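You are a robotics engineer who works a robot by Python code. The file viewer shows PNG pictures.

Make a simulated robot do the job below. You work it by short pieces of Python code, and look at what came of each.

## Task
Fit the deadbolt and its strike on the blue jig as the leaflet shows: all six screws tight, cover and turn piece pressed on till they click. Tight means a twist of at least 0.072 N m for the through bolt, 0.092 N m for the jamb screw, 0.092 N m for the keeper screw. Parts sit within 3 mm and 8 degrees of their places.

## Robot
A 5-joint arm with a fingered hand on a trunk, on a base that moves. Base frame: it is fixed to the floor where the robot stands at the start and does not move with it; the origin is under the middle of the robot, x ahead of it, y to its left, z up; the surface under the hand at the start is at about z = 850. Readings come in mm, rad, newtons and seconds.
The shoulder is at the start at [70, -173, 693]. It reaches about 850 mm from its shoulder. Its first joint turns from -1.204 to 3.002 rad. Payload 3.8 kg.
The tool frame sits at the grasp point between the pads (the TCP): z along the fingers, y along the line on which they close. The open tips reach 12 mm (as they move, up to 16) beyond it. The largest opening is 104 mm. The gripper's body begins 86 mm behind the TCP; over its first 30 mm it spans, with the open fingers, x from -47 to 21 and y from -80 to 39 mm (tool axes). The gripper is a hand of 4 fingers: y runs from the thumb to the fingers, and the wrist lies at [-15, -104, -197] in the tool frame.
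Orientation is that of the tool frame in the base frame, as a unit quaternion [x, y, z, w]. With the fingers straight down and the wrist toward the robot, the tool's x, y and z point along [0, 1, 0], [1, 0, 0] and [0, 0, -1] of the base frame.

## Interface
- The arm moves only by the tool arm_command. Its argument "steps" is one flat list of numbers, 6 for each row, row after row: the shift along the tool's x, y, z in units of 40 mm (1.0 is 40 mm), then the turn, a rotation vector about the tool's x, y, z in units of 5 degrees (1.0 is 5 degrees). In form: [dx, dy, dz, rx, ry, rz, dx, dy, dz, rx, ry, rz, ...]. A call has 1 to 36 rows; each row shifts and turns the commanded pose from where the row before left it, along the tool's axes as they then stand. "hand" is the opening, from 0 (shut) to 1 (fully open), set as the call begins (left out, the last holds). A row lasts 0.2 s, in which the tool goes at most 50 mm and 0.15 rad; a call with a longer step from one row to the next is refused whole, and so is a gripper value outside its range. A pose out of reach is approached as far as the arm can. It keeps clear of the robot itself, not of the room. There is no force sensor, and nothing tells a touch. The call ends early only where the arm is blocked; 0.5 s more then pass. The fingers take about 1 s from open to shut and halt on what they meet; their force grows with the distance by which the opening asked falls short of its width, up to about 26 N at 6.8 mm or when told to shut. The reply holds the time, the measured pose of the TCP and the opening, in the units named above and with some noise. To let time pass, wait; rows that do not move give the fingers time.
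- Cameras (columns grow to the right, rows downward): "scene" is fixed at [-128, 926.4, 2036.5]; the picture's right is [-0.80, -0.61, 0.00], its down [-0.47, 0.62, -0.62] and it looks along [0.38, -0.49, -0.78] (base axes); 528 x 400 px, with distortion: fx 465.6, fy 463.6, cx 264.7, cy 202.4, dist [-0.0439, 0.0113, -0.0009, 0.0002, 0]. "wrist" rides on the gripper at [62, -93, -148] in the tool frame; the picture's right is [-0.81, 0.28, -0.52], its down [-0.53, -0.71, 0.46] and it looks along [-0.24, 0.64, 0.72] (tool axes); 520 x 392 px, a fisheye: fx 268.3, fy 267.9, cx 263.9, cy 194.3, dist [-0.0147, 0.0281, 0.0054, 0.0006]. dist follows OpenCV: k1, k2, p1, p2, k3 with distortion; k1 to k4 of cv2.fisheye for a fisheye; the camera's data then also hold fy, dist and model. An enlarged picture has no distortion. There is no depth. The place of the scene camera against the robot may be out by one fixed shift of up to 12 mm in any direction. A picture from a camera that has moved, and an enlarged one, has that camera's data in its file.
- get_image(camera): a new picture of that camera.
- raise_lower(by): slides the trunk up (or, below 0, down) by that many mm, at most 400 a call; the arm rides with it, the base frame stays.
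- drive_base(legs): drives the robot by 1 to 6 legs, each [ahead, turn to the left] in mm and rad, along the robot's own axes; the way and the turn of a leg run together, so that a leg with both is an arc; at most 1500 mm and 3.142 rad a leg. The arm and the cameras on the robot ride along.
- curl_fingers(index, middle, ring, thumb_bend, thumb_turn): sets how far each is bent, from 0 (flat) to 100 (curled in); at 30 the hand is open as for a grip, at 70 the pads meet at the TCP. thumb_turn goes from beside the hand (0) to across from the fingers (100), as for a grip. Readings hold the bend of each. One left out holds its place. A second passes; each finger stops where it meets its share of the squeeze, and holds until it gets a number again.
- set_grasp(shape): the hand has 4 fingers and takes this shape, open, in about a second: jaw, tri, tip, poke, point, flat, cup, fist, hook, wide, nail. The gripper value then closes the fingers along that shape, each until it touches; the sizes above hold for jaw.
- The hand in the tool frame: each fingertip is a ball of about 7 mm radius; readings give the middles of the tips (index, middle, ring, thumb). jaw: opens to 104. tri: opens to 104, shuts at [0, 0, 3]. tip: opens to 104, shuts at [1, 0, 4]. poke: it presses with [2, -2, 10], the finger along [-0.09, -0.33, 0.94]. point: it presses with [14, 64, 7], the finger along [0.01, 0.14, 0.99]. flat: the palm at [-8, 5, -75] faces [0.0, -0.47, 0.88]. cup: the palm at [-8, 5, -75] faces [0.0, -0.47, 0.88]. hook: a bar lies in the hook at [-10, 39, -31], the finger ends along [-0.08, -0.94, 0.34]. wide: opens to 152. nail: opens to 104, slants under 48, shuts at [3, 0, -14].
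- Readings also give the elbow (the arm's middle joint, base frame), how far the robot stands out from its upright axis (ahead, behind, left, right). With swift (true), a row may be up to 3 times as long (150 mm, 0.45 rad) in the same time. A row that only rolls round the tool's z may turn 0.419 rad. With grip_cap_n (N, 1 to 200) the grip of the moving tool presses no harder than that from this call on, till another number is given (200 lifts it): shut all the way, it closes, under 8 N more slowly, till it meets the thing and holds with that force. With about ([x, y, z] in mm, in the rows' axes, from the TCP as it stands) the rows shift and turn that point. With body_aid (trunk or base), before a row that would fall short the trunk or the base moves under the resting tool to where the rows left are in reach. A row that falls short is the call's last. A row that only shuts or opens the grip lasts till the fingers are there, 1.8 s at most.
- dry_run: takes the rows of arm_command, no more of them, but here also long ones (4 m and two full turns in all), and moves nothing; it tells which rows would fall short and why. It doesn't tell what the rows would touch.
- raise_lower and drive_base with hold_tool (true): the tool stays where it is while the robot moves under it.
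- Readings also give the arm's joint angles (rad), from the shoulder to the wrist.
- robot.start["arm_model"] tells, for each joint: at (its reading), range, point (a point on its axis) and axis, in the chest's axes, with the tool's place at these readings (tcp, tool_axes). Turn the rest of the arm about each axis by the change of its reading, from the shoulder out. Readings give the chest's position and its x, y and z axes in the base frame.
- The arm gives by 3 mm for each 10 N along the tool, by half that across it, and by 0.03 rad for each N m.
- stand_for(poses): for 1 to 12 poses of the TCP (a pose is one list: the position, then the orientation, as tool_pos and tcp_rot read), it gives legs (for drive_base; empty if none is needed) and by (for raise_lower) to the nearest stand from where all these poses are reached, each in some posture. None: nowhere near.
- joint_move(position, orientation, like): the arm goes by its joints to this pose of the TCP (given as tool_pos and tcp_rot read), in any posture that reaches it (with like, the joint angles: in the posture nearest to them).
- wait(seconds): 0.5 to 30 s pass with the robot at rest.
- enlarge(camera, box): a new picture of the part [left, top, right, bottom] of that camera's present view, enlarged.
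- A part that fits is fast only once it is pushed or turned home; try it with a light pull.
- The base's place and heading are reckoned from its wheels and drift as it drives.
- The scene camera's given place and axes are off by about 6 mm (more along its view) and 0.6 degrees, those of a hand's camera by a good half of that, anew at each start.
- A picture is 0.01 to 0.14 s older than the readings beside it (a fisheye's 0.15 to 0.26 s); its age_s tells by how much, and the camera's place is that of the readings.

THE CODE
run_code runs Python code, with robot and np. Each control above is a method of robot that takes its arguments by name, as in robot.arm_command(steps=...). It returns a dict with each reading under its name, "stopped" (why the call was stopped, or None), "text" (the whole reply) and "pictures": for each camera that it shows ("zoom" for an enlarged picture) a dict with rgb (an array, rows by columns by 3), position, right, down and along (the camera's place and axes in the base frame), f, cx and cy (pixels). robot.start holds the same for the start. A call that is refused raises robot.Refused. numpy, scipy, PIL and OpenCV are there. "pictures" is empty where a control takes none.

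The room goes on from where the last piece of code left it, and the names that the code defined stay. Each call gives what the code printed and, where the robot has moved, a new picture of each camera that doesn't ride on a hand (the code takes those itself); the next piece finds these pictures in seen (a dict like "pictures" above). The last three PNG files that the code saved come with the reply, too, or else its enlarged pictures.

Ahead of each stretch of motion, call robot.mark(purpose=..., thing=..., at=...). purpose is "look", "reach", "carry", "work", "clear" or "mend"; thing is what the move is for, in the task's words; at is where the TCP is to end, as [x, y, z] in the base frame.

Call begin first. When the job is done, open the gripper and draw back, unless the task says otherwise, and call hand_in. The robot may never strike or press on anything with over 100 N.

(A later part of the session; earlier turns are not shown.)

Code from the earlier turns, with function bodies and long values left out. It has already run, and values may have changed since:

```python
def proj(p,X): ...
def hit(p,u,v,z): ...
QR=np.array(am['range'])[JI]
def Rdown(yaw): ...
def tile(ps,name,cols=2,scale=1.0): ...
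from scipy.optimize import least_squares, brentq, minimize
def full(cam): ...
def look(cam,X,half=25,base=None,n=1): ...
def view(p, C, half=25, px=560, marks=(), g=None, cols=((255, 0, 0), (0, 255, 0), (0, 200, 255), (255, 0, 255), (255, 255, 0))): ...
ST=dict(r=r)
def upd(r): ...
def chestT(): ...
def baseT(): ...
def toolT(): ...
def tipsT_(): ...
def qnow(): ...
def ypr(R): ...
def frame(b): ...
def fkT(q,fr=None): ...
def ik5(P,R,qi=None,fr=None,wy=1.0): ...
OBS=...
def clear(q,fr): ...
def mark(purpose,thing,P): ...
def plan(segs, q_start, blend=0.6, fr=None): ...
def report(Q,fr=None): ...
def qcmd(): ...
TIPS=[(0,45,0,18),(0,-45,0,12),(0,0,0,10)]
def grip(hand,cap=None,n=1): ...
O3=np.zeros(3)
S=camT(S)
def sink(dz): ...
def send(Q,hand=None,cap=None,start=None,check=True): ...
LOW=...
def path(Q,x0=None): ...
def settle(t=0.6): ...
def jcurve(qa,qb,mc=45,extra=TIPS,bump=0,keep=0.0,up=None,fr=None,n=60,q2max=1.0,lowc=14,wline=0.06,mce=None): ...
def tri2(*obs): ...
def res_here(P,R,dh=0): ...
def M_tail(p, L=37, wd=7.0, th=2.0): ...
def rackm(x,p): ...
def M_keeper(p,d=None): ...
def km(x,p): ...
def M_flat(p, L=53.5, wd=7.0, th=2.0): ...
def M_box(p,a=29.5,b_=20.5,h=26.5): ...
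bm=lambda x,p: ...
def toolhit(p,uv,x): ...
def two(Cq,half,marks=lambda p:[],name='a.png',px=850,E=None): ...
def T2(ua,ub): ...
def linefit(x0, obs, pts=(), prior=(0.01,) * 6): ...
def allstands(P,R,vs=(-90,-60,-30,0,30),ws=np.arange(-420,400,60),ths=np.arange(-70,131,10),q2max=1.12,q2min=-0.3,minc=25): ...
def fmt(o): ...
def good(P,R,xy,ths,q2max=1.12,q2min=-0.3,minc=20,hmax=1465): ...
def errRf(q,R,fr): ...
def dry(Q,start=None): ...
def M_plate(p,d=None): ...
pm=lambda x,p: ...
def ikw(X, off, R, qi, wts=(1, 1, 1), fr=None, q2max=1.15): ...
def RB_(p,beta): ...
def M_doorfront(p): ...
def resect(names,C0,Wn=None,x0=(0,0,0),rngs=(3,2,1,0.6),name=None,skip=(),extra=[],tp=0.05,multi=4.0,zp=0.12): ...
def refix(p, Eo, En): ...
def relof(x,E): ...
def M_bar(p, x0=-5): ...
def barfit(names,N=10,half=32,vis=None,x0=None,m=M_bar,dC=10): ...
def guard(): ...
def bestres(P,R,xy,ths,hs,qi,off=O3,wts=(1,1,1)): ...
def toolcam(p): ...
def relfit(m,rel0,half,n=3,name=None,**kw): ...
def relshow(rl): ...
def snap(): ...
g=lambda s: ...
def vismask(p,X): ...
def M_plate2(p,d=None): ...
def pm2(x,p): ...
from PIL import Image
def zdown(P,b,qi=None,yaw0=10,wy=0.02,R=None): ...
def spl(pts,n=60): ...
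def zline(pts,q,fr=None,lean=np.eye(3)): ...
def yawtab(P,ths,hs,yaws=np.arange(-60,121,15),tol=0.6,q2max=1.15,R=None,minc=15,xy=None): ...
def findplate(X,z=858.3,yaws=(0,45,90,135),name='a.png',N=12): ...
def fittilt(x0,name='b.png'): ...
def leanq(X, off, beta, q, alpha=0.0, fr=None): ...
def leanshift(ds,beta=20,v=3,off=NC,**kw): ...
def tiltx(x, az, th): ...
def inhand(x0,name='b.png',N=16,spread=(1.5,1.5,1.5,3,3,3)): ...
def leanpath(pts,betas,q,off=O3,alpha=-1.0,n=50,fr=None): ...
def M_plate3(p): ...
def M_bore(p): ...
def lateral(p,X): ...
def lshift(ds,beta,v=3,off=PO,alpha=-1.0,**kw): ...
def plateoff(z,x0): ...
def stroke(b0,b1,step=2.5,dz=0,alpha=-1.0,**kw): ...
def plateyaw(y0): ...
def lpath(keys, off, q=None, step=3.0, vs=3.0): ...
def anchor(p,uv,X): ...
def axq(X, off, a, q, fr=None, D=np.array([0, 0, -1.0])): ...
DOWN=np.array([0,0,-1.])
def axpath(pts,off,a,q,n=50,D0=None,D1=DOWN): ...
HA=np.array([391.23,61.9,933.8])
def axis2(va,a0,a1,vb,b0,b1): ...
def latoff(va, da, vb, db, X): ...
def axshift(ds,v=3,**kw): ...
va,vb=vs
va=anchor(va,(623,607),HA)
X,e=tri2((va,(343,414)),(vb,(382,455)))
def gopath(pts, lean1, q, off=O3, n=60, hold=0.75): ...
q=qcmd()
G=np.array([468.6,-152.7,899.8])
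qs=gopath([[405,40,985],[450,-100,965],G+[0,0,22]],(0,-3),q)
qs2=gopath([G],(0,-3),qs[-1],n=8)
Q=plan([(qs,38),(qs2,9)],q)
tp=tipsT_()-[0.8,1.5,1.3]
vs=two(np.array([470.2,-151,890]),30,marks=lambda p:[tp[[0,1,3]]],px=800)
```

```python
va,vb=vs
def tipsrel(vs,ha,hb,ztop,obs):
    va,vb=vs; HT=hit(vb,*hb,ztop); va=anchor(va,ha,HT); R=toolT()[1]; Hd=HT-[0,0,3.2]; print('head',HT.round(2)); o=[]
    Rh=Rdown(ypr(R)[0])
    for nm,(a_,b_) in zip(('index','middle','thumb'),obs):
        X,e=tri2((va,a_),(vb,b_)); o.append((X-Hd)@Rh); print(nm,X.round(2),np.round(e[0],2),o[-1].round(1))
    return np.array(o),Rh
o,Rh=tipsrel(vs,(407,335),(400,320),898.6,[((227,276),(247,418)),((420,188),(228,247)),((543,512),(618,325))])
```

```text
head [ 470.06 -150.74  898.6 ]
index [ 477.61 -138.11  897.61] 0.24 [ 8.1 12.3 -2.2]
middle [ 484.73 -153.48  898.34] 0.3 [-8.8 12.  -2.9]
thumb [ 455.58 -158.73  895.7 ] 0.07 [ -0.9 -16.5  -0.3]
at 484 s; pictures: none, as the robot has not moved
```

```python
d=0.3*Rh[:,0]; d[2]=-2.0
lshift([d,[0,0,-0.01]],0,v=3,off=O3,alpha=-3)
grip(0,cap=2.5); settle(0.6); print(ST['r']['finger_gap'],ST['r']['fingertips'])
mark('carry','through bolt',[392,60,985])
lshift([[0,0,6],[0,0,16],[0,0,12]],0,v=6,off=O3,alpha=-3); settle(0.5)
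print(ST['r']['finger_gap'],ST['r']['fingertips'])
vs=two(np.array([470.2,-151,900]),40,px=800)
```

```text
t 485.2 tool [ 467.39 -152.12  899.55] ypr [26.03  2.7   1.25] gap 14.5 base [ -24.75 -239.19   50.17 1414.35]
t 486.3 tool [ 467.54 -152.35  899.35] ypr [26.03  2.7   1.25] gap 2.8 base [ -24.65 -239.21   50.17 1414.35]
[[9.6, 8.1, 4.3], [-9.0, 7.4, 4.0], [-25.0, -6.8, -57.9], [-0.1, -7.6, 1.7]] [69.0, 70.0, 97.0, 68.0, 100.0]
1.1 [[9.6, 8.1, 4.3], [-8.4, 6.9, 3.6], [-24.5, -7.0, -59.6], [-0.2, -8.1, 3.6]]
t 488.6 tool [ 469.23 -151.57  930.85] ypr [22.8   2.73  1.17] gap 0.6 base [ -24.77 -239.29   50.17 1414.35]
1.0 [[7.5, 6.8, 4.7], [-9.3, 5.7, 4.2], [-24.8, -6.2, -60.0], [0.2, -9.4, 2.7]]
at 489 s; pictures: scene, a.png
```

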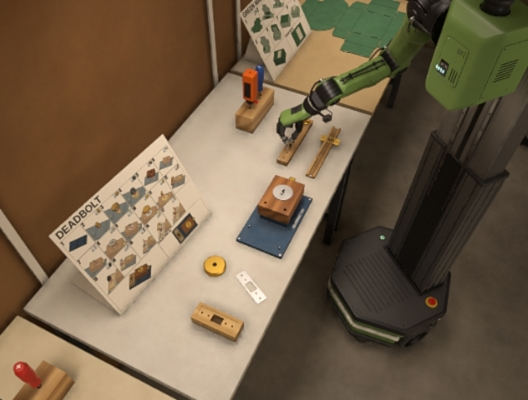

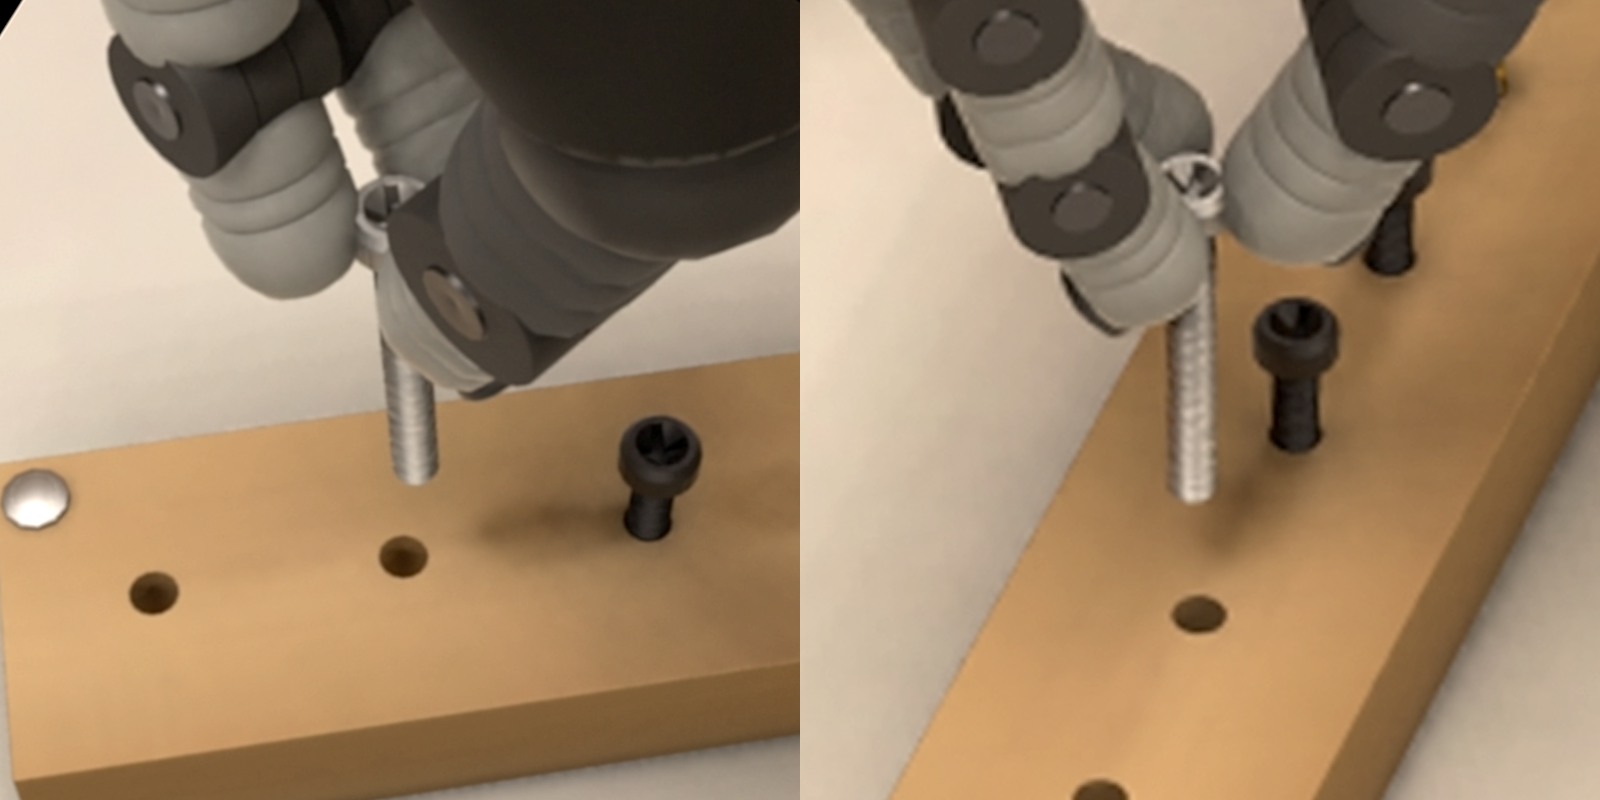

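```python
va,vb=vs
H1=hit(vb,399,614,869.3); va=anchor(va,(403,556),H1)
Tp,ax=axis2(va,(416,466),(392,206),vb,(393,488),(392,177))
Pc,Rc_=ST['cmd']; a=ax@Rc_; off=(Tp-Pc)@Rc_; print(a,off,off-45*a)
q=ik5(Pc,Rc_,qnow())
qs=axpath([[468,-138,920],[440,-45,968],[398,48,968],HA+[0.3,-0.5,17]],off,a,q)
qs2=axpath([HA+[0,0,4.5]],off,a,qs[-1],n=6)
Q=plan([(qs,28),(qs2,6)],q); report(Q)
mark('carry','through bolt',fkT(Q[-1])[0])
send(Q); settle(0.5); print(ST['r']['finger_gap'],ST['r']['fingertips'])
vs=two(np.array([391,65,952]),32,px=800)
```

```text
tip [ 471.75 -152.96  885.42] [0.15 0.15] dir [ 0.02  -0.057 -0.998]
[-0.06  -0.056  0.997] [-1.769  0.38  46.458] [0.949 2.921 1.612]
rows 14 clear (133, 'drv') end [390.1  58.9 984.7] [50.21 -0.59  4.7 ] [ 0.04 -0.06  1.99 -1.32 -0.  ]
t 492.1 tool [390.46  60.37 984.75] ypr [50.12 -0.9   4.75] gap 0.2 base [ -24.73 -239.09   50.17 1414.35]
0.2 [[8.6, 6.8, 4.0], [-8.7, 5.5, 4.1], [-24.8, -6.2, -60.0], [0.0, -8.0, 2.4]]
at 493 s; pictures: scene, a.png
```

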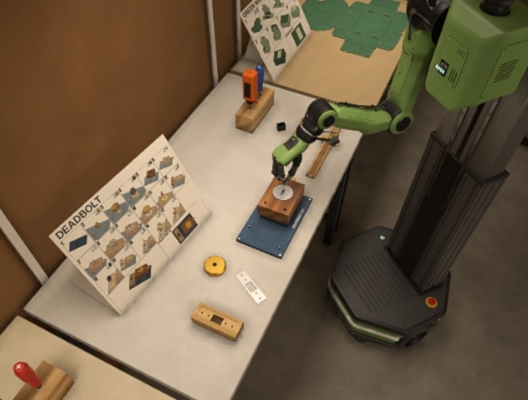

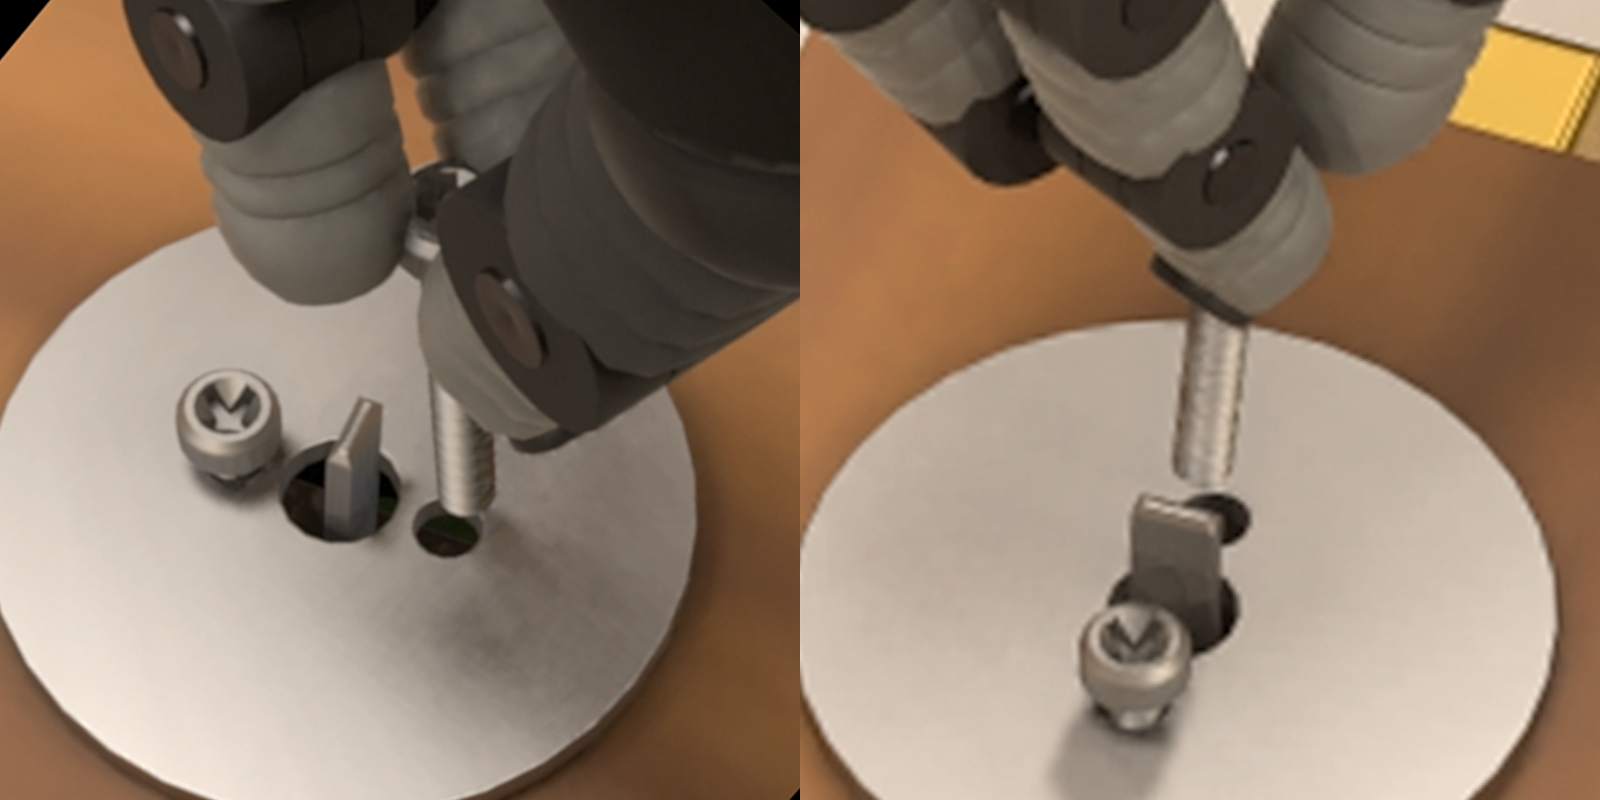

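```python
va,vb=vs; print(proj(vb,HA)); va=anchor(va,(448,529),HA)
Tp,ax=axis2(va,(468,492),(447,198),vb,(403,466),(418,325))
Pc,Rc_=ST['cmd']; a=ax@Rc_; off=(Tp-Pc)@Rc_; print(a,off,off-45*a,Tp-HA)
q=ik5(Pc,Rc_,qnow())
qs=axpath([HA+[0,0,2.0]],off,a,q,n=10); Q=plan([(qs,10)],q); report(Q)
send(Q); settle(0.5); print(ST['r']['finger_gap'],ST['r']['fingertips'])
vs=two(np.array([391,64,945]),22,px=800)
```

```text
[[410.458 518.923]]
tip [392.41  60.73 938.73] [0.12 0.12] dir [ 0.079 -0.025 -0.997]
[-0.137 -0.025  0.99 ] [-3.396  0.267 45.92 ] [2.752 1.389 1.356] [ 1.183 -1.168  4.932]
rows 5 clear (172, 'leaflet2') end [392.2  58.8 981.7] [43.56 -4.36  6.66] [ 0.04 -0.04  1.97 -1.34  0.15]
t 493.9 tool [392.38  59.27 981.75] ypr [43.52 -4.55  6.42] gap 0.2 base [ -24.75 -239.19   50.17 1414.35]
0.2 [[8.6, 6.8, 4.0], [-9.8, 6.3, 2.9], [-24.8, -6.2, -60.0], [0.7, -6.5, 3.3]]
at 494 s; pictures: scene, a.png
```

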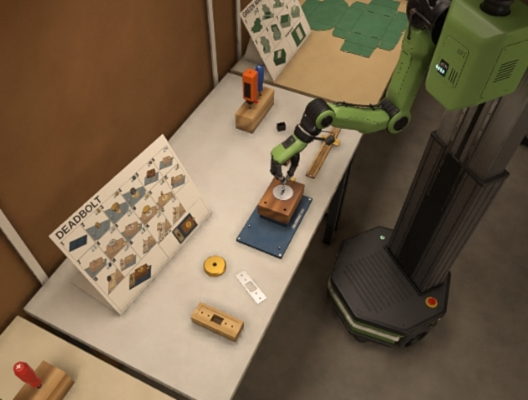

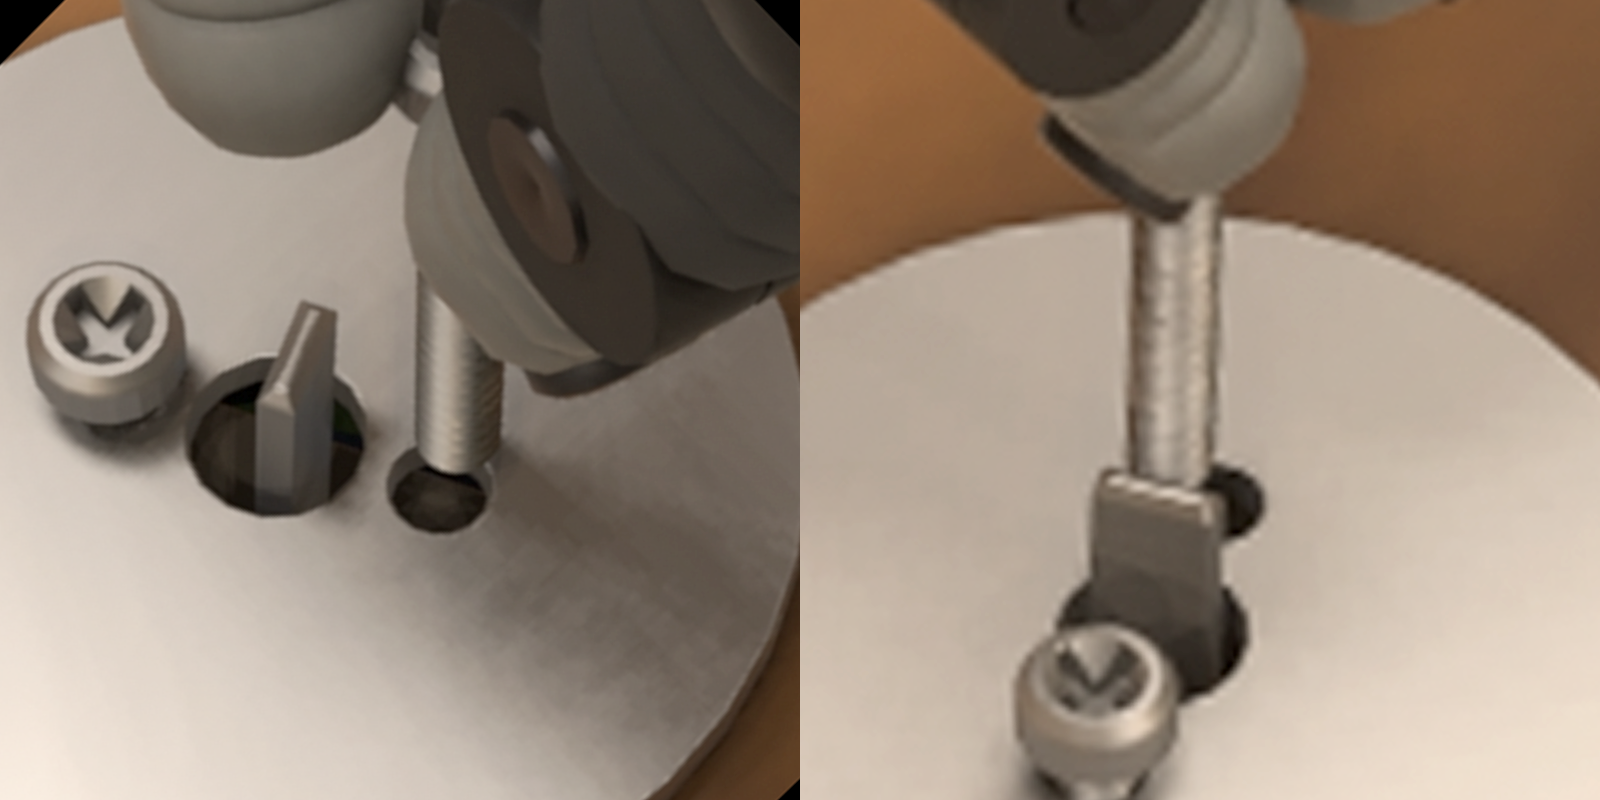

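```python
va,vb=vs; print(proj(vb,HA))
o=latoff(va,458-441,vb,370-413,HA); print(o)
axshift([[-o[0]*1.1,-o[1]*1.1,-0.3]],v=1.5); settle(0.5); print(ST['r']['fingertips'])
vs=two(np.array([391,64,945]),22,px=800)
```

```text
[[409.076 503.472]]
[ 2.559 -0.032]
t 495.1 tool [388.76  57.96 981.75] ypr [44.1  -4.59  6.4 ] gap 0.2 base [ -24.95 -239.15   50.17 1414.35]
[[8.6, 6.8, 4.0], [-9.8, 6.3, 2.9], [-24.8, -6.2, -60.0], [0.7, -6.5, 3.3]]
at 496 s; pictures: scene, a.png
```

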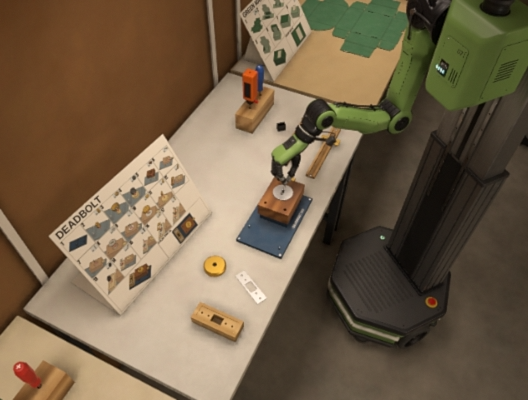

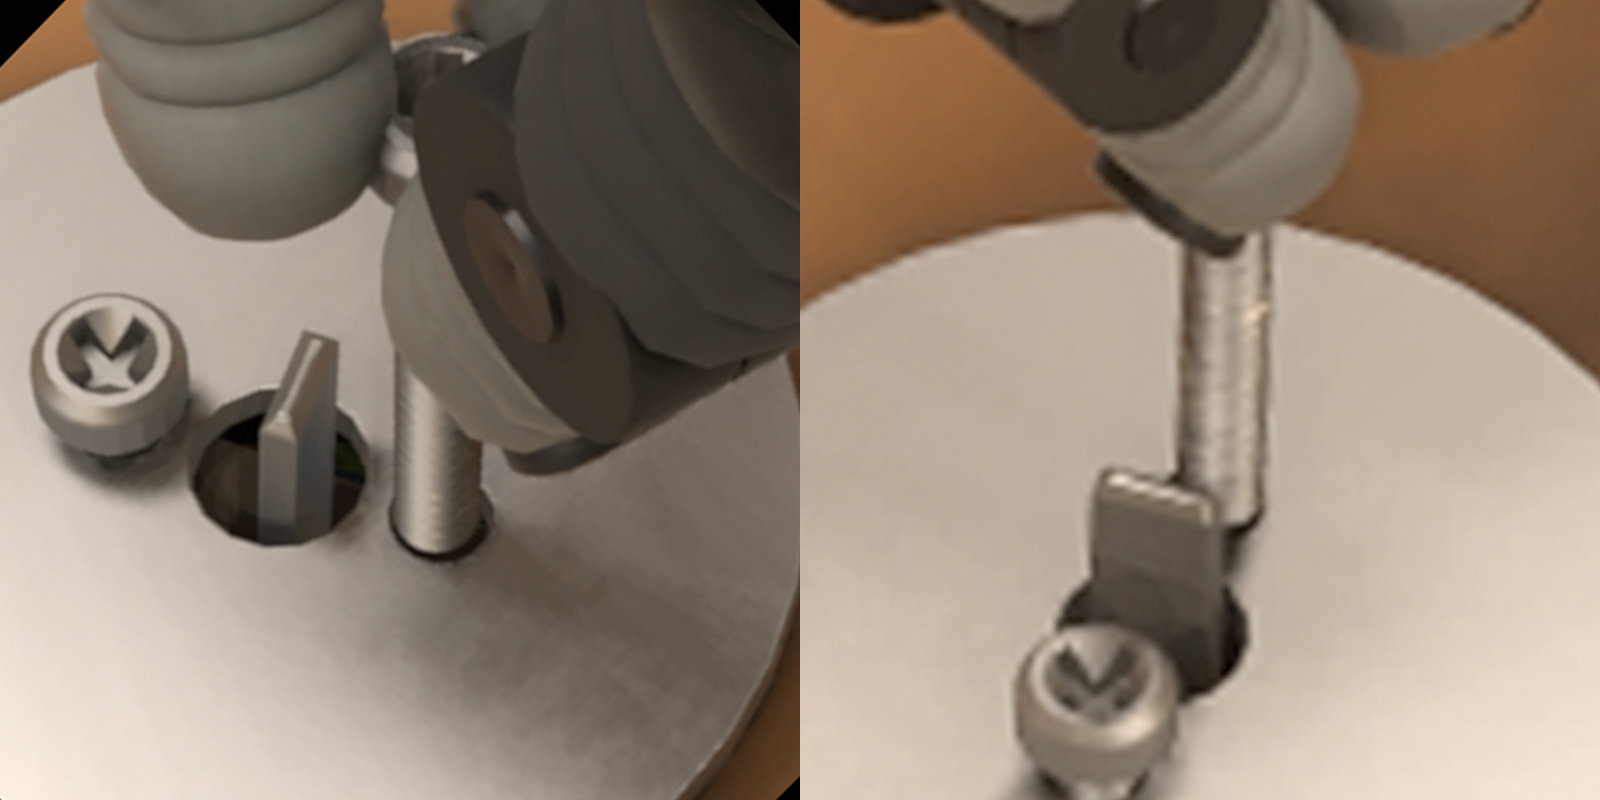

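```python
axshift([[0.5,-0.1,-0.5],[0,0,-2],[0,0,-12]],v=3.5); settle(0.5); print(ST['r']['fingertips'])
vs=two(np.array([391,64,948]),24,px=800)
```

```text
t 497.1 tool [388.21  58.78 967.05] ypr [44.1  -4.49  6.35] gap 0.2 base [ -24.75 -239.19   50.17 1414.35]
[[8.6, 6.8, 4.0], [-9.8, 6.3, 2.9], [-24.8, -6.2, -60.0], [0.7, -6.5, 3.3]]
at 498 s; pictures: scene, a.png
```

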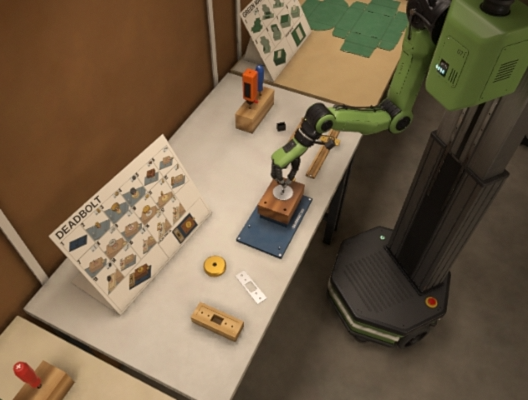

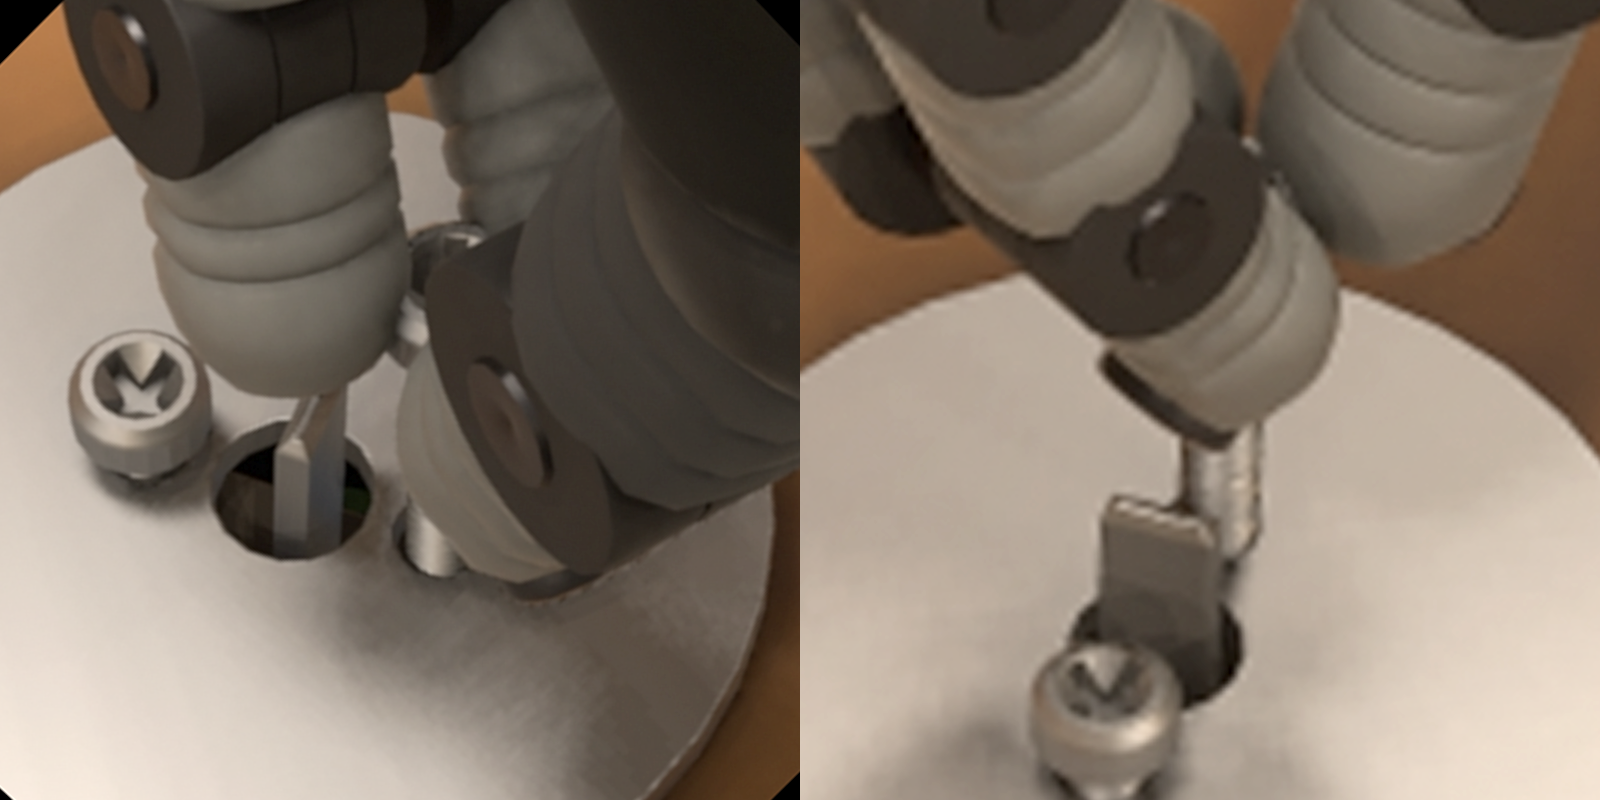

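```python
va,vb=vs; o=latoff(va,10,vb,14,HA); print(o)
axshift([[-o[0]*1.2,-o[1]*1.2,-3],[0,0,-3],[0,0,-4.3]],v=2.2); settle(0.5)
mark('clear','through bolt',ST['cmd'][0]+[0,0,35])
grip(10/104,cap=200)
axshift([[0,0,3],[0,0,32]],v=16,hand=14/104); settle(0.5)
vs=two(np.array([391,70,942]),25,px=800)
```

```text
[-0.561 -0.91 ]
t 499.0 tool [389.73  60.82 956.95] ypr [44.1  -4.49  6.35] gap 0.2 base [ -24.77 -239.29   50.17 1414.35]
t 500.8 tool [389.66  60.94 956.95] ypr [44.1  -4.49  6.35] gap 8.8 base [ -24.85 -239.17   50.17 1414.35]
[[8.8, 12.2, 3.6], [-8.3, 11.3, 3.3], [-25.2, -7.5, -55.8], [0.2, -13.3, 3.5]] [65.0, 67.0, 96.0, 67.0, 100.0]
t 501.9 tool [390.72  61.14 991.05] ypr [44.1  -4.59  6.4 ] gap 12.0 base [ -24.75 -239.19   50.17 1414.35]
at 502 s; pictures: scene, a.png
```

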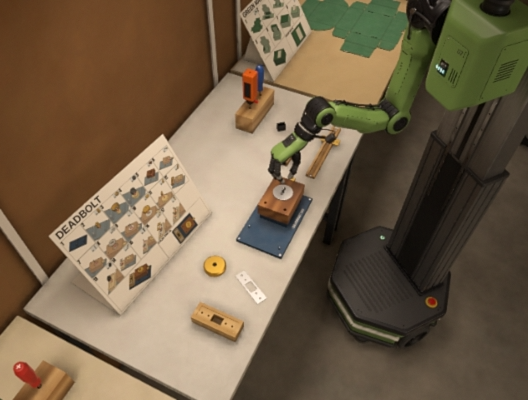

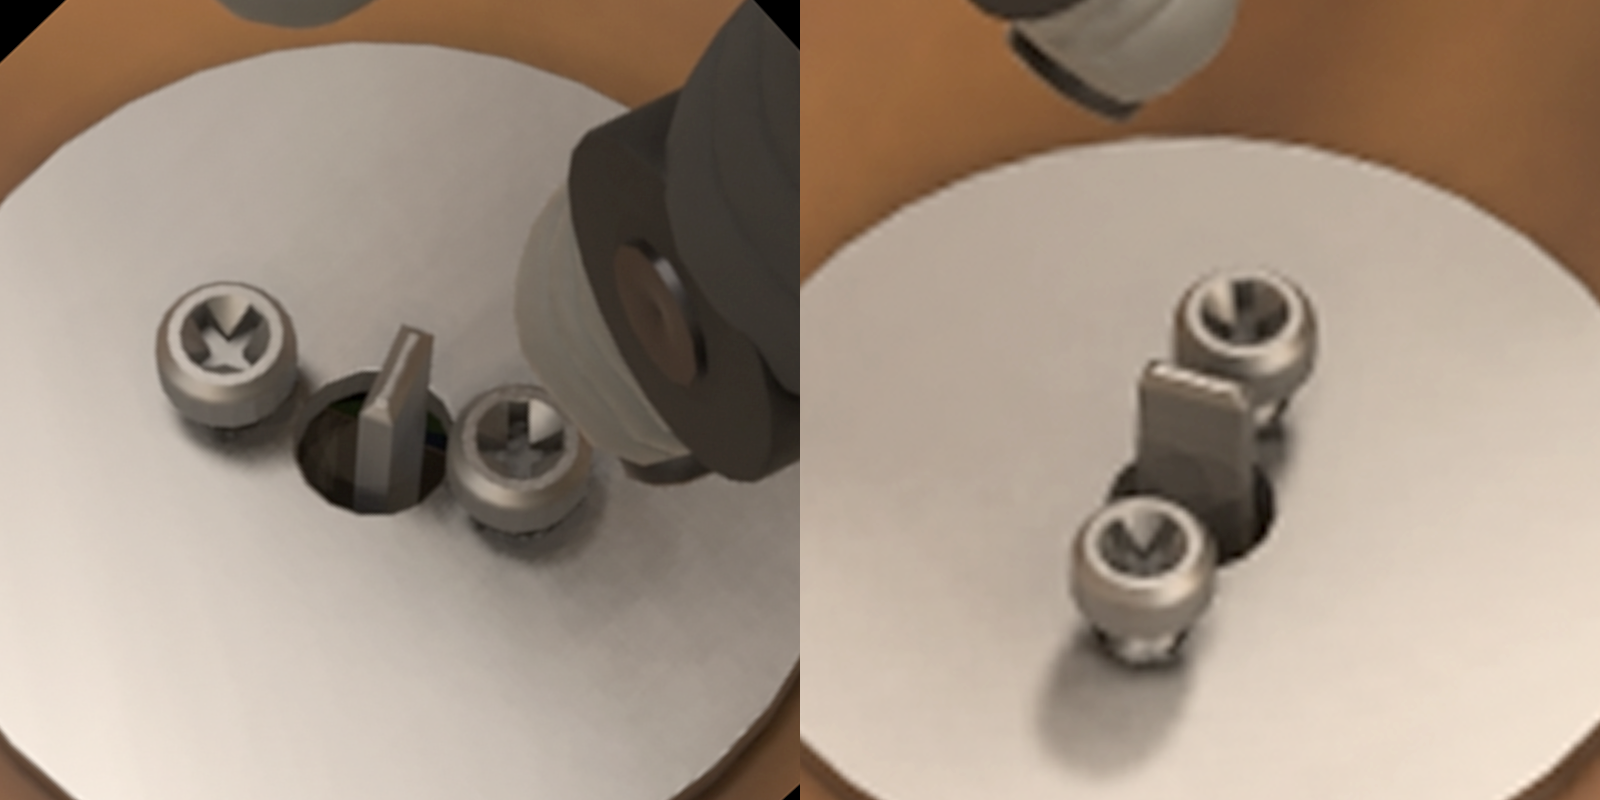

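```python
va,vb=vs
BA=hit(vb,446,308,941.3); BB=hit(vb,343,545,941.3); print(BA,BB)
C=np.array([662,-255,1000.])
p=look('scene',C,100,S,6); v1=view(p,C,105,1100)
p2=look('scene',np.array([655,-255,945.]),45,S,6); v2=view(p2,[655,-255,945],45,800)
tile([v1,v2],'a.png',2)
Wn=full('wrist'); print(proj(Wn,C), Wn['along']@(C-Wn['position'])/np.linalg.norm(C-Wn['position']))
print(robot.start.keys()); print(robot.start['text'][:3000])
```

```text
[391.183  61.349 941.3  ] [390.248  81.81  941.3  ]
[[515.983 366.679]] 0.45277223148755036
dict_keys(['stopped', 'text', 'time_s', 'tool_pos', 'tcp_rot', 'finger_gap', 'shape', 'bend', 'fingertips', 'joint angles', 'elbow', 'trunk travel left (down, up)', 'robot x, y, heading', 'stands out', 'chest position', 'chest axes', 'pictures', 'arm_model'])
time_s: 0.0
tool_pos: [564.8, -198.4, 980.2]
tcp_rot: [0.706, 0.708, 0.002, -0.002]
finger_gap: 103.8
shape: jaw
bend: [30.0, 30.0, 30.0, 30.0, 97.0]
fingertips: [[4.9, 57.6, 3.0], [-10.9, 59.0, 4.4], [-29.3, 59.3, -0.4], [-0.3, -59.4, 2.1]]
joint angles: [2.304, 0.07, 0.0, 0.353, 0.0, -2.011, -0.07]
elbow: [299.7, -196.6, 942.1]
trunk travel left (down, up): [-146.0, 794.0]
robot x, y, heading: [-0.3, -2.2, 0.001]
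stands out: [641.0, 272.0, 309.0, 309.0]
chest position: [0.5, -3.2, 693.2]
chest axes: [[1.0, 0.0001, 0.0], [-0.0001, 1.0, 0.0001], [0.0, -0.0001, 1.0]]
at 502 s; pictures: none, as the robot has not moved
```

View /workdir/runs/start0/a.png

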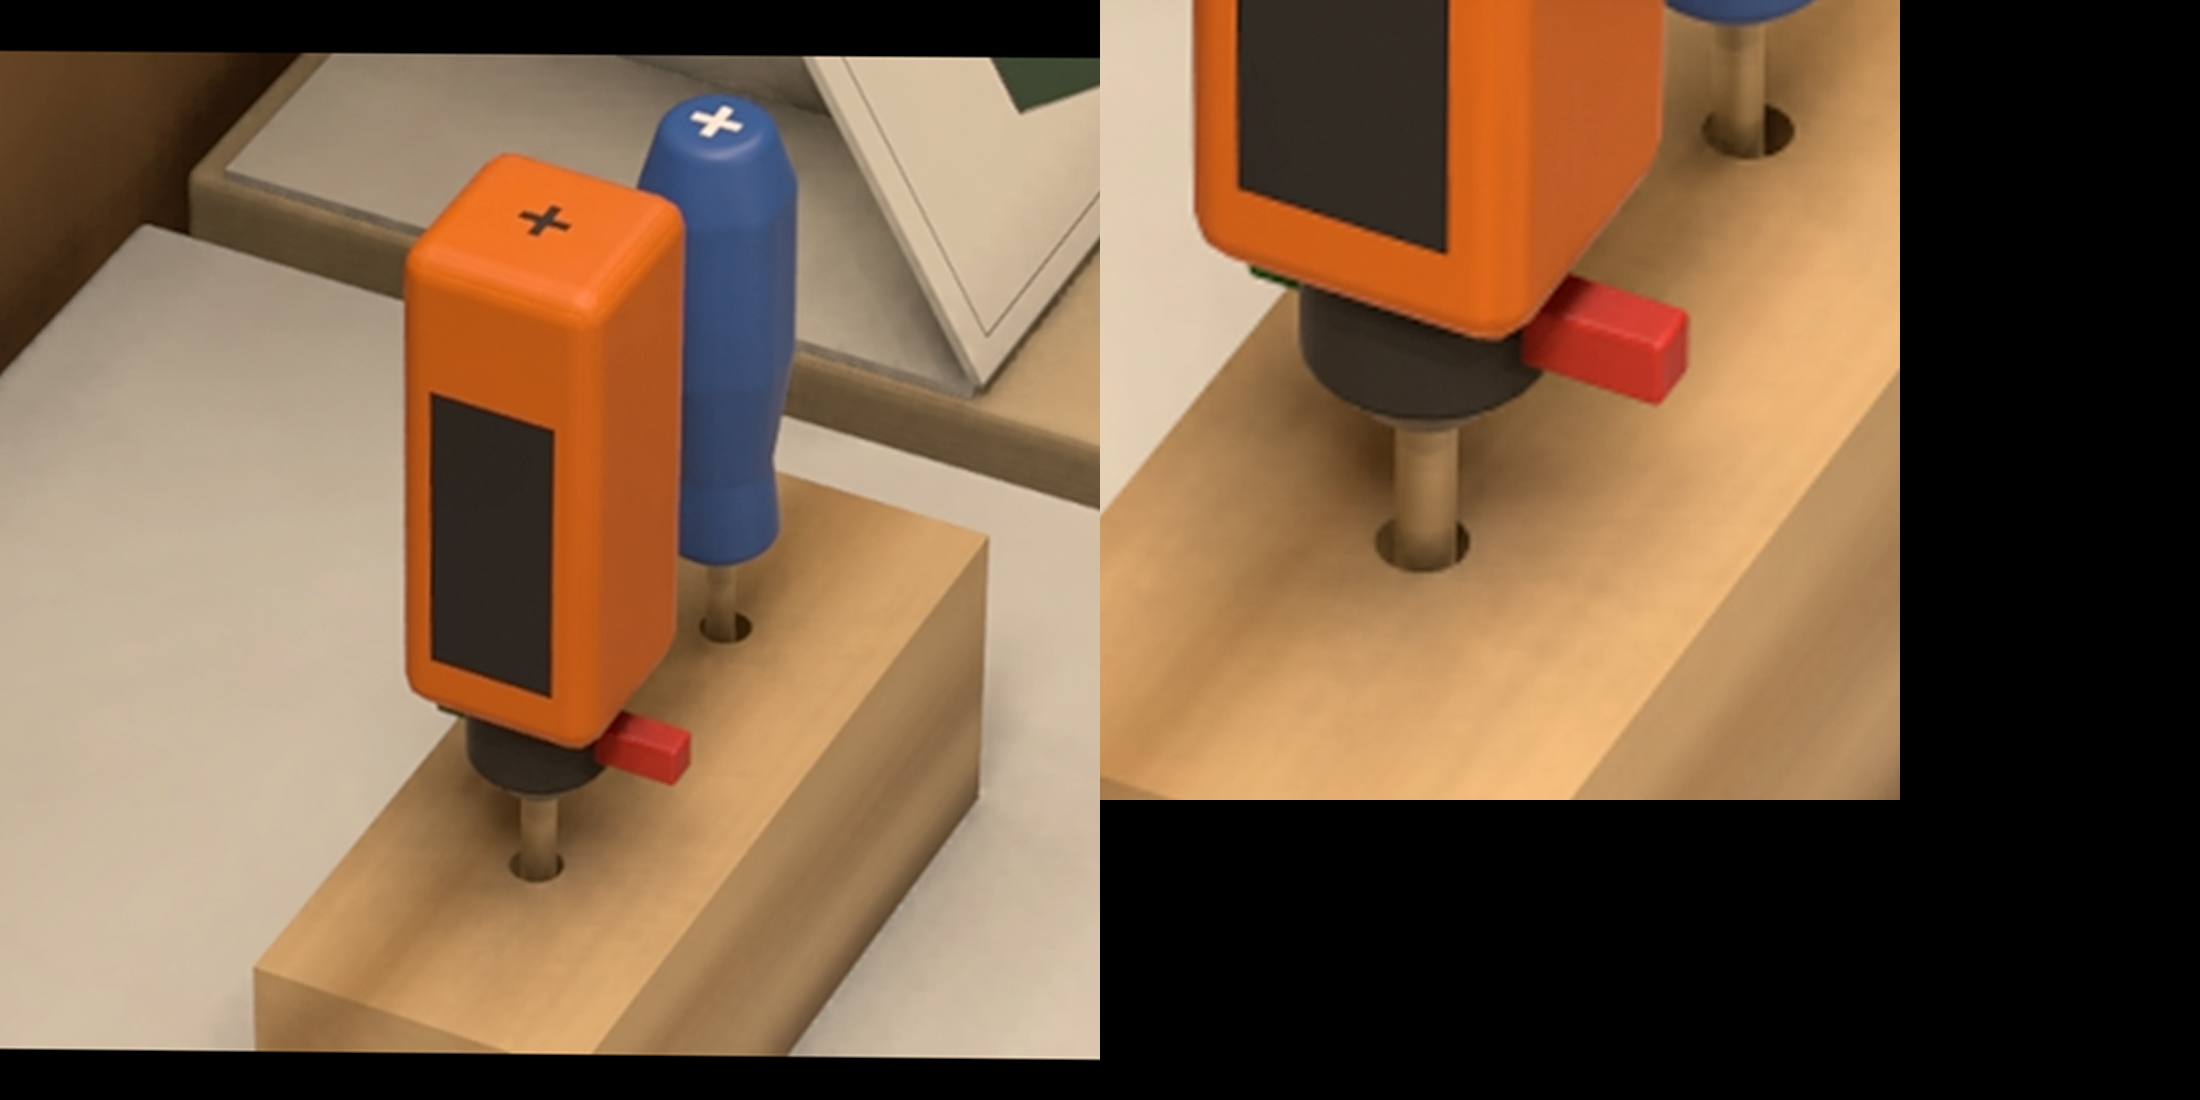

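```python
def ikdir(X,off,a,D,fr,seeds=12,q2max=1.2,seed=0):
    rg=np.random.default_rng(seed); out=[]
    lo=QR[:,0]+0.02; hi=QR[:,1]-0.02; hi=hi.copy(); hi[1]=q2max
    def f(q):
        P,R=fkT(q,fr); return np.r_[P+R@off-X,(R@a-D)*100]
    for i in range(seeds):
        q0_=lo+(hi-lo)*rg.random(5); q0_[0]=rg.uniform(-0.8,1.5)
        s=least_squares(f,q0_,bounds=(lo,hi),max_nfev=60)
        if s.cost<0.05 and all(abs(s.x-o).max()>0.1 for o in out): out.append(s.x)
    return out
xy=baseT()[:2]; OB0=dict(OBS); OBS.pop('drv'); OBS.pop('tab')
DRV=np.array([665.1,-255.4,1040.])
for nm,D in (('y=+v',[1,0,0]),('y=+w',[0,1,0]),('y=-w',[0,-1,0])):
  print(nm)
  for th in (-20,-10,0,10,20,30,40,50):
    s=''
    for h in (1300,1415,1485):
        fr=frame([*xy,th,h])
        for q in ikdir(DRV,O3,np.array([0,1.,0]),np.array(D,float),fr,seeds=8):
            R=fkT(q,fr)[1]; dz=R.T@DOWN; b=np.degrees(np.arctan2(-dz[0],dz[2])); c=clear(q,fr)
            if c[0]>5 and abs(b)<110: s+=f' |h{h} b{b:.0f} q{q.round(1)} c{c[0]}'
    print(' ',th,s)
```

```text
y=+v
  -20 
  -10  |h1300 b19 q[ 0.9 -0.4  1.1 -1.4  0.1] c42 |h1415 b17 q[ 0.8 -0.3  0.9 -1.1  0.1] c43 |h1485 b16 q[ 0.8 -0.3  0.6 -0.8  0.1] c45
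  0  |h1300 b15 q[ 0.8 -0.2  1.3 -1.5  0.2] c46 |h1415 b14 q[ 0.7 -0.2  1.1 -1.2  0.2] c47 |h1485 b13 q[ 0.7 -0.2  0.9 -1.   0.1] c48
  10  |h1300 b9 q[ 0.8 -0.   1.5 -1.6  0.2] c53 |h1415 b9 q[ 0.6 -0.   1.3 -1.3  0.2] c53 |h1485 b9 q[ 0.6 -0.   1.1 -1.1  0.2] c53
  20  |h1300 b2 q[ 0.7  0.2  1.6 -1.7  0.3] c60 |h1415 b3 q[ 0.5  0.2  1.5 -1.4  0.3] c59 |h1485 b4 q[ 0.5  0.2  1.3 -1.2  0.3] c58
  30  |h1300 b-7 q[ 0.6  0.4  1.7 -1.8  0.3] c70 |h1415 b-5 q[ 0.4  0.4  1.6 -1.5  0.4] c67 |h1485 b-3 q[ 0.4  0.3  1.4 -1.2  0.5] c65
  40  |h1300 b-18 q[ 0.5  0.6  1.8 -1.9  0.4] c80 |h1415 b-15 q[ 0.3  0.6  1.6 -1.6  0.5] c77 |h1485 b-11 q[ 0.3  0.5  1.5 -1.3  0.6] c74
  50  |h1300 b-32 q[ 0.4  0.8  1.8 -2.   0.4] c92 |h1415 b-27 q[ 0.2  0.8  1.7 -1.7  0.6] c88 |h1485 b-22 q[ 0.1  0.7  1.5 -1.4  0.7] c83
y=+w
  -20 
  -10 
  0 
  10 
  20 
  30  |h1300 b-98 q[-0.1  0.6  1.8  0.  -1. ] c37
  40  |h1415 b-69 q[-0.3  0.9  1.7 -0.2 -0.5] c36 |h1485 b-73 q[-0.2  0.7  1.4  0.1 -0.7] c36
  50  |h1485 b-50 q[-0.5  1.1  1.6 -0.1  0. ] c37
y=-w
  -20 
  -10 
  0 
  10 
  20 
  30 
  40 
  50
at 502 s; pictures: none, as the robot has not moved
```

```python
for th,h,b in ((50.2,1414.4,-27),(50.2,1460,-24),(50.2,1485,-22)):
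    fr=frame([*xy,th,h]); a=np.array([-np.sin(np.radians(b)),0,np.cos(np.radians(b))]); print(th,h,b)
    for nm,X in (('pick',DRV),('lift',DRV+[0,0,80]),('mid',[520,-80,1135]),('door',[391,72,1105]),('doorup',[391,72,1130]),('jambF',[435,207,1065]),('jambN',[345,207,1065])):
        s=''
        for q in ikdir(np.array(X,float),O3,a,DOWN,fr,seeds=10):
            R=fkT(q,fr)[1]; c=clear(q,fr); s+=f' | yaw{np.degrees(np.arctan2(R[1,1],R[0,1])):.0f} q{q.round(2)} c{c}'
        print('  ',nm,s)
```

```text
50.2 1414.4 -27
   pick  | yaw-1 q[ 0.17  0.77  1.65 -1.67  0.65] c(87, 'blue')
   lift  | yaw-10 q[ 0.34  0.81  1.69 -1.95  0.64] c(145, 'blue')
   mid  | yaw50 q[ 0.24  0.41  2.27 -1.84 -0.12] c(217, 'table')
   door  | yaw93 q[ 0.21 -0.17  2.22 -1.67 -0.95] c(210, 'table')
   doorup  | yaw94 q[ 0.27 -0.18  2.25 -1.77 -0.94] c(212, 'table')
   jambF  | yaw98 q[ 0.48 -0.21  1.61 -1.33 -0.97] c(193, 'leaflet2')
   jambN 
50.2 1460 -24
   pick  | yaw-0 q[ 0.12  0.74  1.57 -1.53  0.71] c(85, 'blue')
   lift  | yaw-13 q[ 0.28  0.78  1.63 -1.85  0.76] c(143, 'blue')
   mid  | yaw48 q[ 0.14  0.4   2.2  -1.7  -0.03] c(222, 'leaflet')
   door  | yaw90 q[ 0.14 -0.16  2.13 -1.54 -0.87] c(245, 'leaflet')
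   doorup  | yaw90 q[ 0.19 -0.16  2.17 -1.63 -0.87] c(251, 'leaflet')
   jambF  | yaw95 q[ 0.45 -0.2   1.5  -1.22 -0.9 ] c(189, 'leaflet')
   jambN  | yaw107 q[ 0.31 -0.36  1.67 -1.31 -1.15] c(259, 'table')
50.2 1485 -22
   pick  | yaw-0 q[ 0.1   0.72  1.52 -1.44  0.74] c(83, 'blue')
   lift  | yaw-15 q[ 0.26  0.76  1.58 -1.8   0.83] c(142, 'blue')
   mid  | yaw47 q[ 0.1   0.4   2.16 -1.63  0.02] c(223, 'leaflet')
   door  | yaw87 q[ 0.11 -0.15  2.07 -1.46 -0.82] c(241, 'leaflet')
   doorup  | yaw88 q[ 0.15 -0.15  2.12 -1.56 -0.82] c(247, 'leaflet')
   jambF  | yaw92 q[ 0.45 -0.19  1.43 -1.16 -0.84] c(185, 'leaflet')
   jambN  | yaw105 q[ 0.3  -0.34  1.6  -1.25 -1.09] c(260, 'table')
at 502 s; pictures: none, as the robot has not moved
```

```python
OBS.update(OB0); LOW['tail']=([385,56,900.],[397,88,946])
BG=-24.0; aD=np.array([-np.sin(np.radians(BG)),0,np.cos(np.radians(BG))]); eD=np.array([aD[2],0,-aD[0]]); offG=-10*eD
mark('reach','power driver',[665,-205,1075])
sink(-45)
upd(robot.set_grasp(shape='jaw'))
q=qcmd(); fr=chestT()
GP=np.array([665.1,-255.4,1036.])
qg=ikdir(GP,offG,np.array([0,1.,0]),np.array([1.,0,0]),fr,seeds=10); print([x.round(2) for x in qg]); qg=qg[0]; R=fkT(qg)[1]; print(R.round(3),R.T@DOWN)
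qp=axq(GP+[0,52,38],offG,np.array([0,1.,0]),qg,D=np.array([1.,0,0])); print(qp.round(2),fkT(qp)[0],clear(qp,fr),fkT(qp)[1].T@DOWN)
print(TIPS)
qs=jcurve(q,qp,bump=20); Q=plan([(qs,42)],q); report(Q); path(Q)
```

```text
t 503.6 tool [ 390.32   61.21 1036.25] ypr [43.99 -4.63  6.31] gap 12.0 base [ -24.69 -238.89   50.17 1456.25]
[array([ 0.14,  0.72,  1.57, -1.52,  0.71]), array([-0.04,  0.78,  0.57,  1.07,  2.36])]
[[ 0.     1.    -0.   ]
 [ 0.922 -0.    -0.386]
 [-0.386 -0.    -0.922]] [0.386 0.    0.922]
[ 0.26  0.67  1.61 -1.62  0.68] [ 665.1   -193.455 1075.051] (64, 'drv') [ 0.308 -0.     0.951]
[(0, 45, 0, 18), (0, -45, 0, 12), (0, 0, 0, 10)]
rows 12 clear (64, 'drv') end [ 665.1 -193.5 1075.1] [ -0.     0.   -17.68] [ 0.26  0.67  1.61 -1.62  0.68]
[[ 397.9   55.4 1039.9   43.4   -3.9    6.1   -0. ]
 [ 415.8   40.5 1046.3   41.9   -2.4    4.5    0. ]
 [ 441.1   18.7 1054.3   39.4   -0.6    2.1    0.1]
 [ 470.4   -7.3 1062.2   36.     1.2   -1.     0.2]
 [ 500.1  -34.2 1068.6   32.1    2.6   -4.4    0.3]
 [ 529.9  -61.3 1073.4   27.6    3.3   -7.7    0.4]
 [ 559.7  -88.7 1076.9   22.5    3.5  -10.7    0.4]
 [ 589.3 -116.3 1078.9   17.     3.2  -13.4    0.5]
 [ 618.2 -144.2 1079.3   11.1    2.3  -15.5    0.6]
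 [ 642.3 -168.7 1078.2    5.6    1.3  -16.9    0.6]
 [ 658.8 -186.5 1076.3    1.6    0.4  -17.5    0.7]
 [ 665.1 -193.5 1075.1   -0.     0.   -17.7    0.7]]
at 504 s; pictures: scene
```

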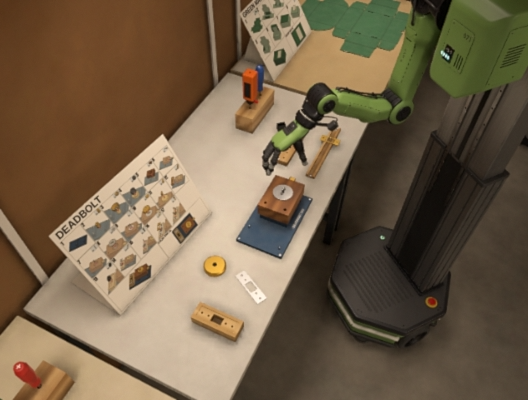

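```python
SD=look('scene',np.array([662,-255,1000.]),100,S,8); SDv=view(SD,[662,-255,1000.],105,1000)
send(Q,hand=80/104,cap=200); settle(0.5)
Wn=full('wrist'); Image.fromarray(Wn['rgb']).resize((1040,784)).save('b.png')
pw=look('wrist',np.array([662,-255,990.]),100,Wn,3); vw=view(pw,[662,-255,990],105,1000)
tile([vw,SDv],'a.png',2,0.95)
```

```text
t 507.4 tool [ 665.31 -194.03 1076.65] ypr [ -0.07  -0.07 -17.77] gap 80.7 base [ -24.81 -238.97   50.17 1456.25]
at 508 s; pictures: scene, b.png, a.png
```

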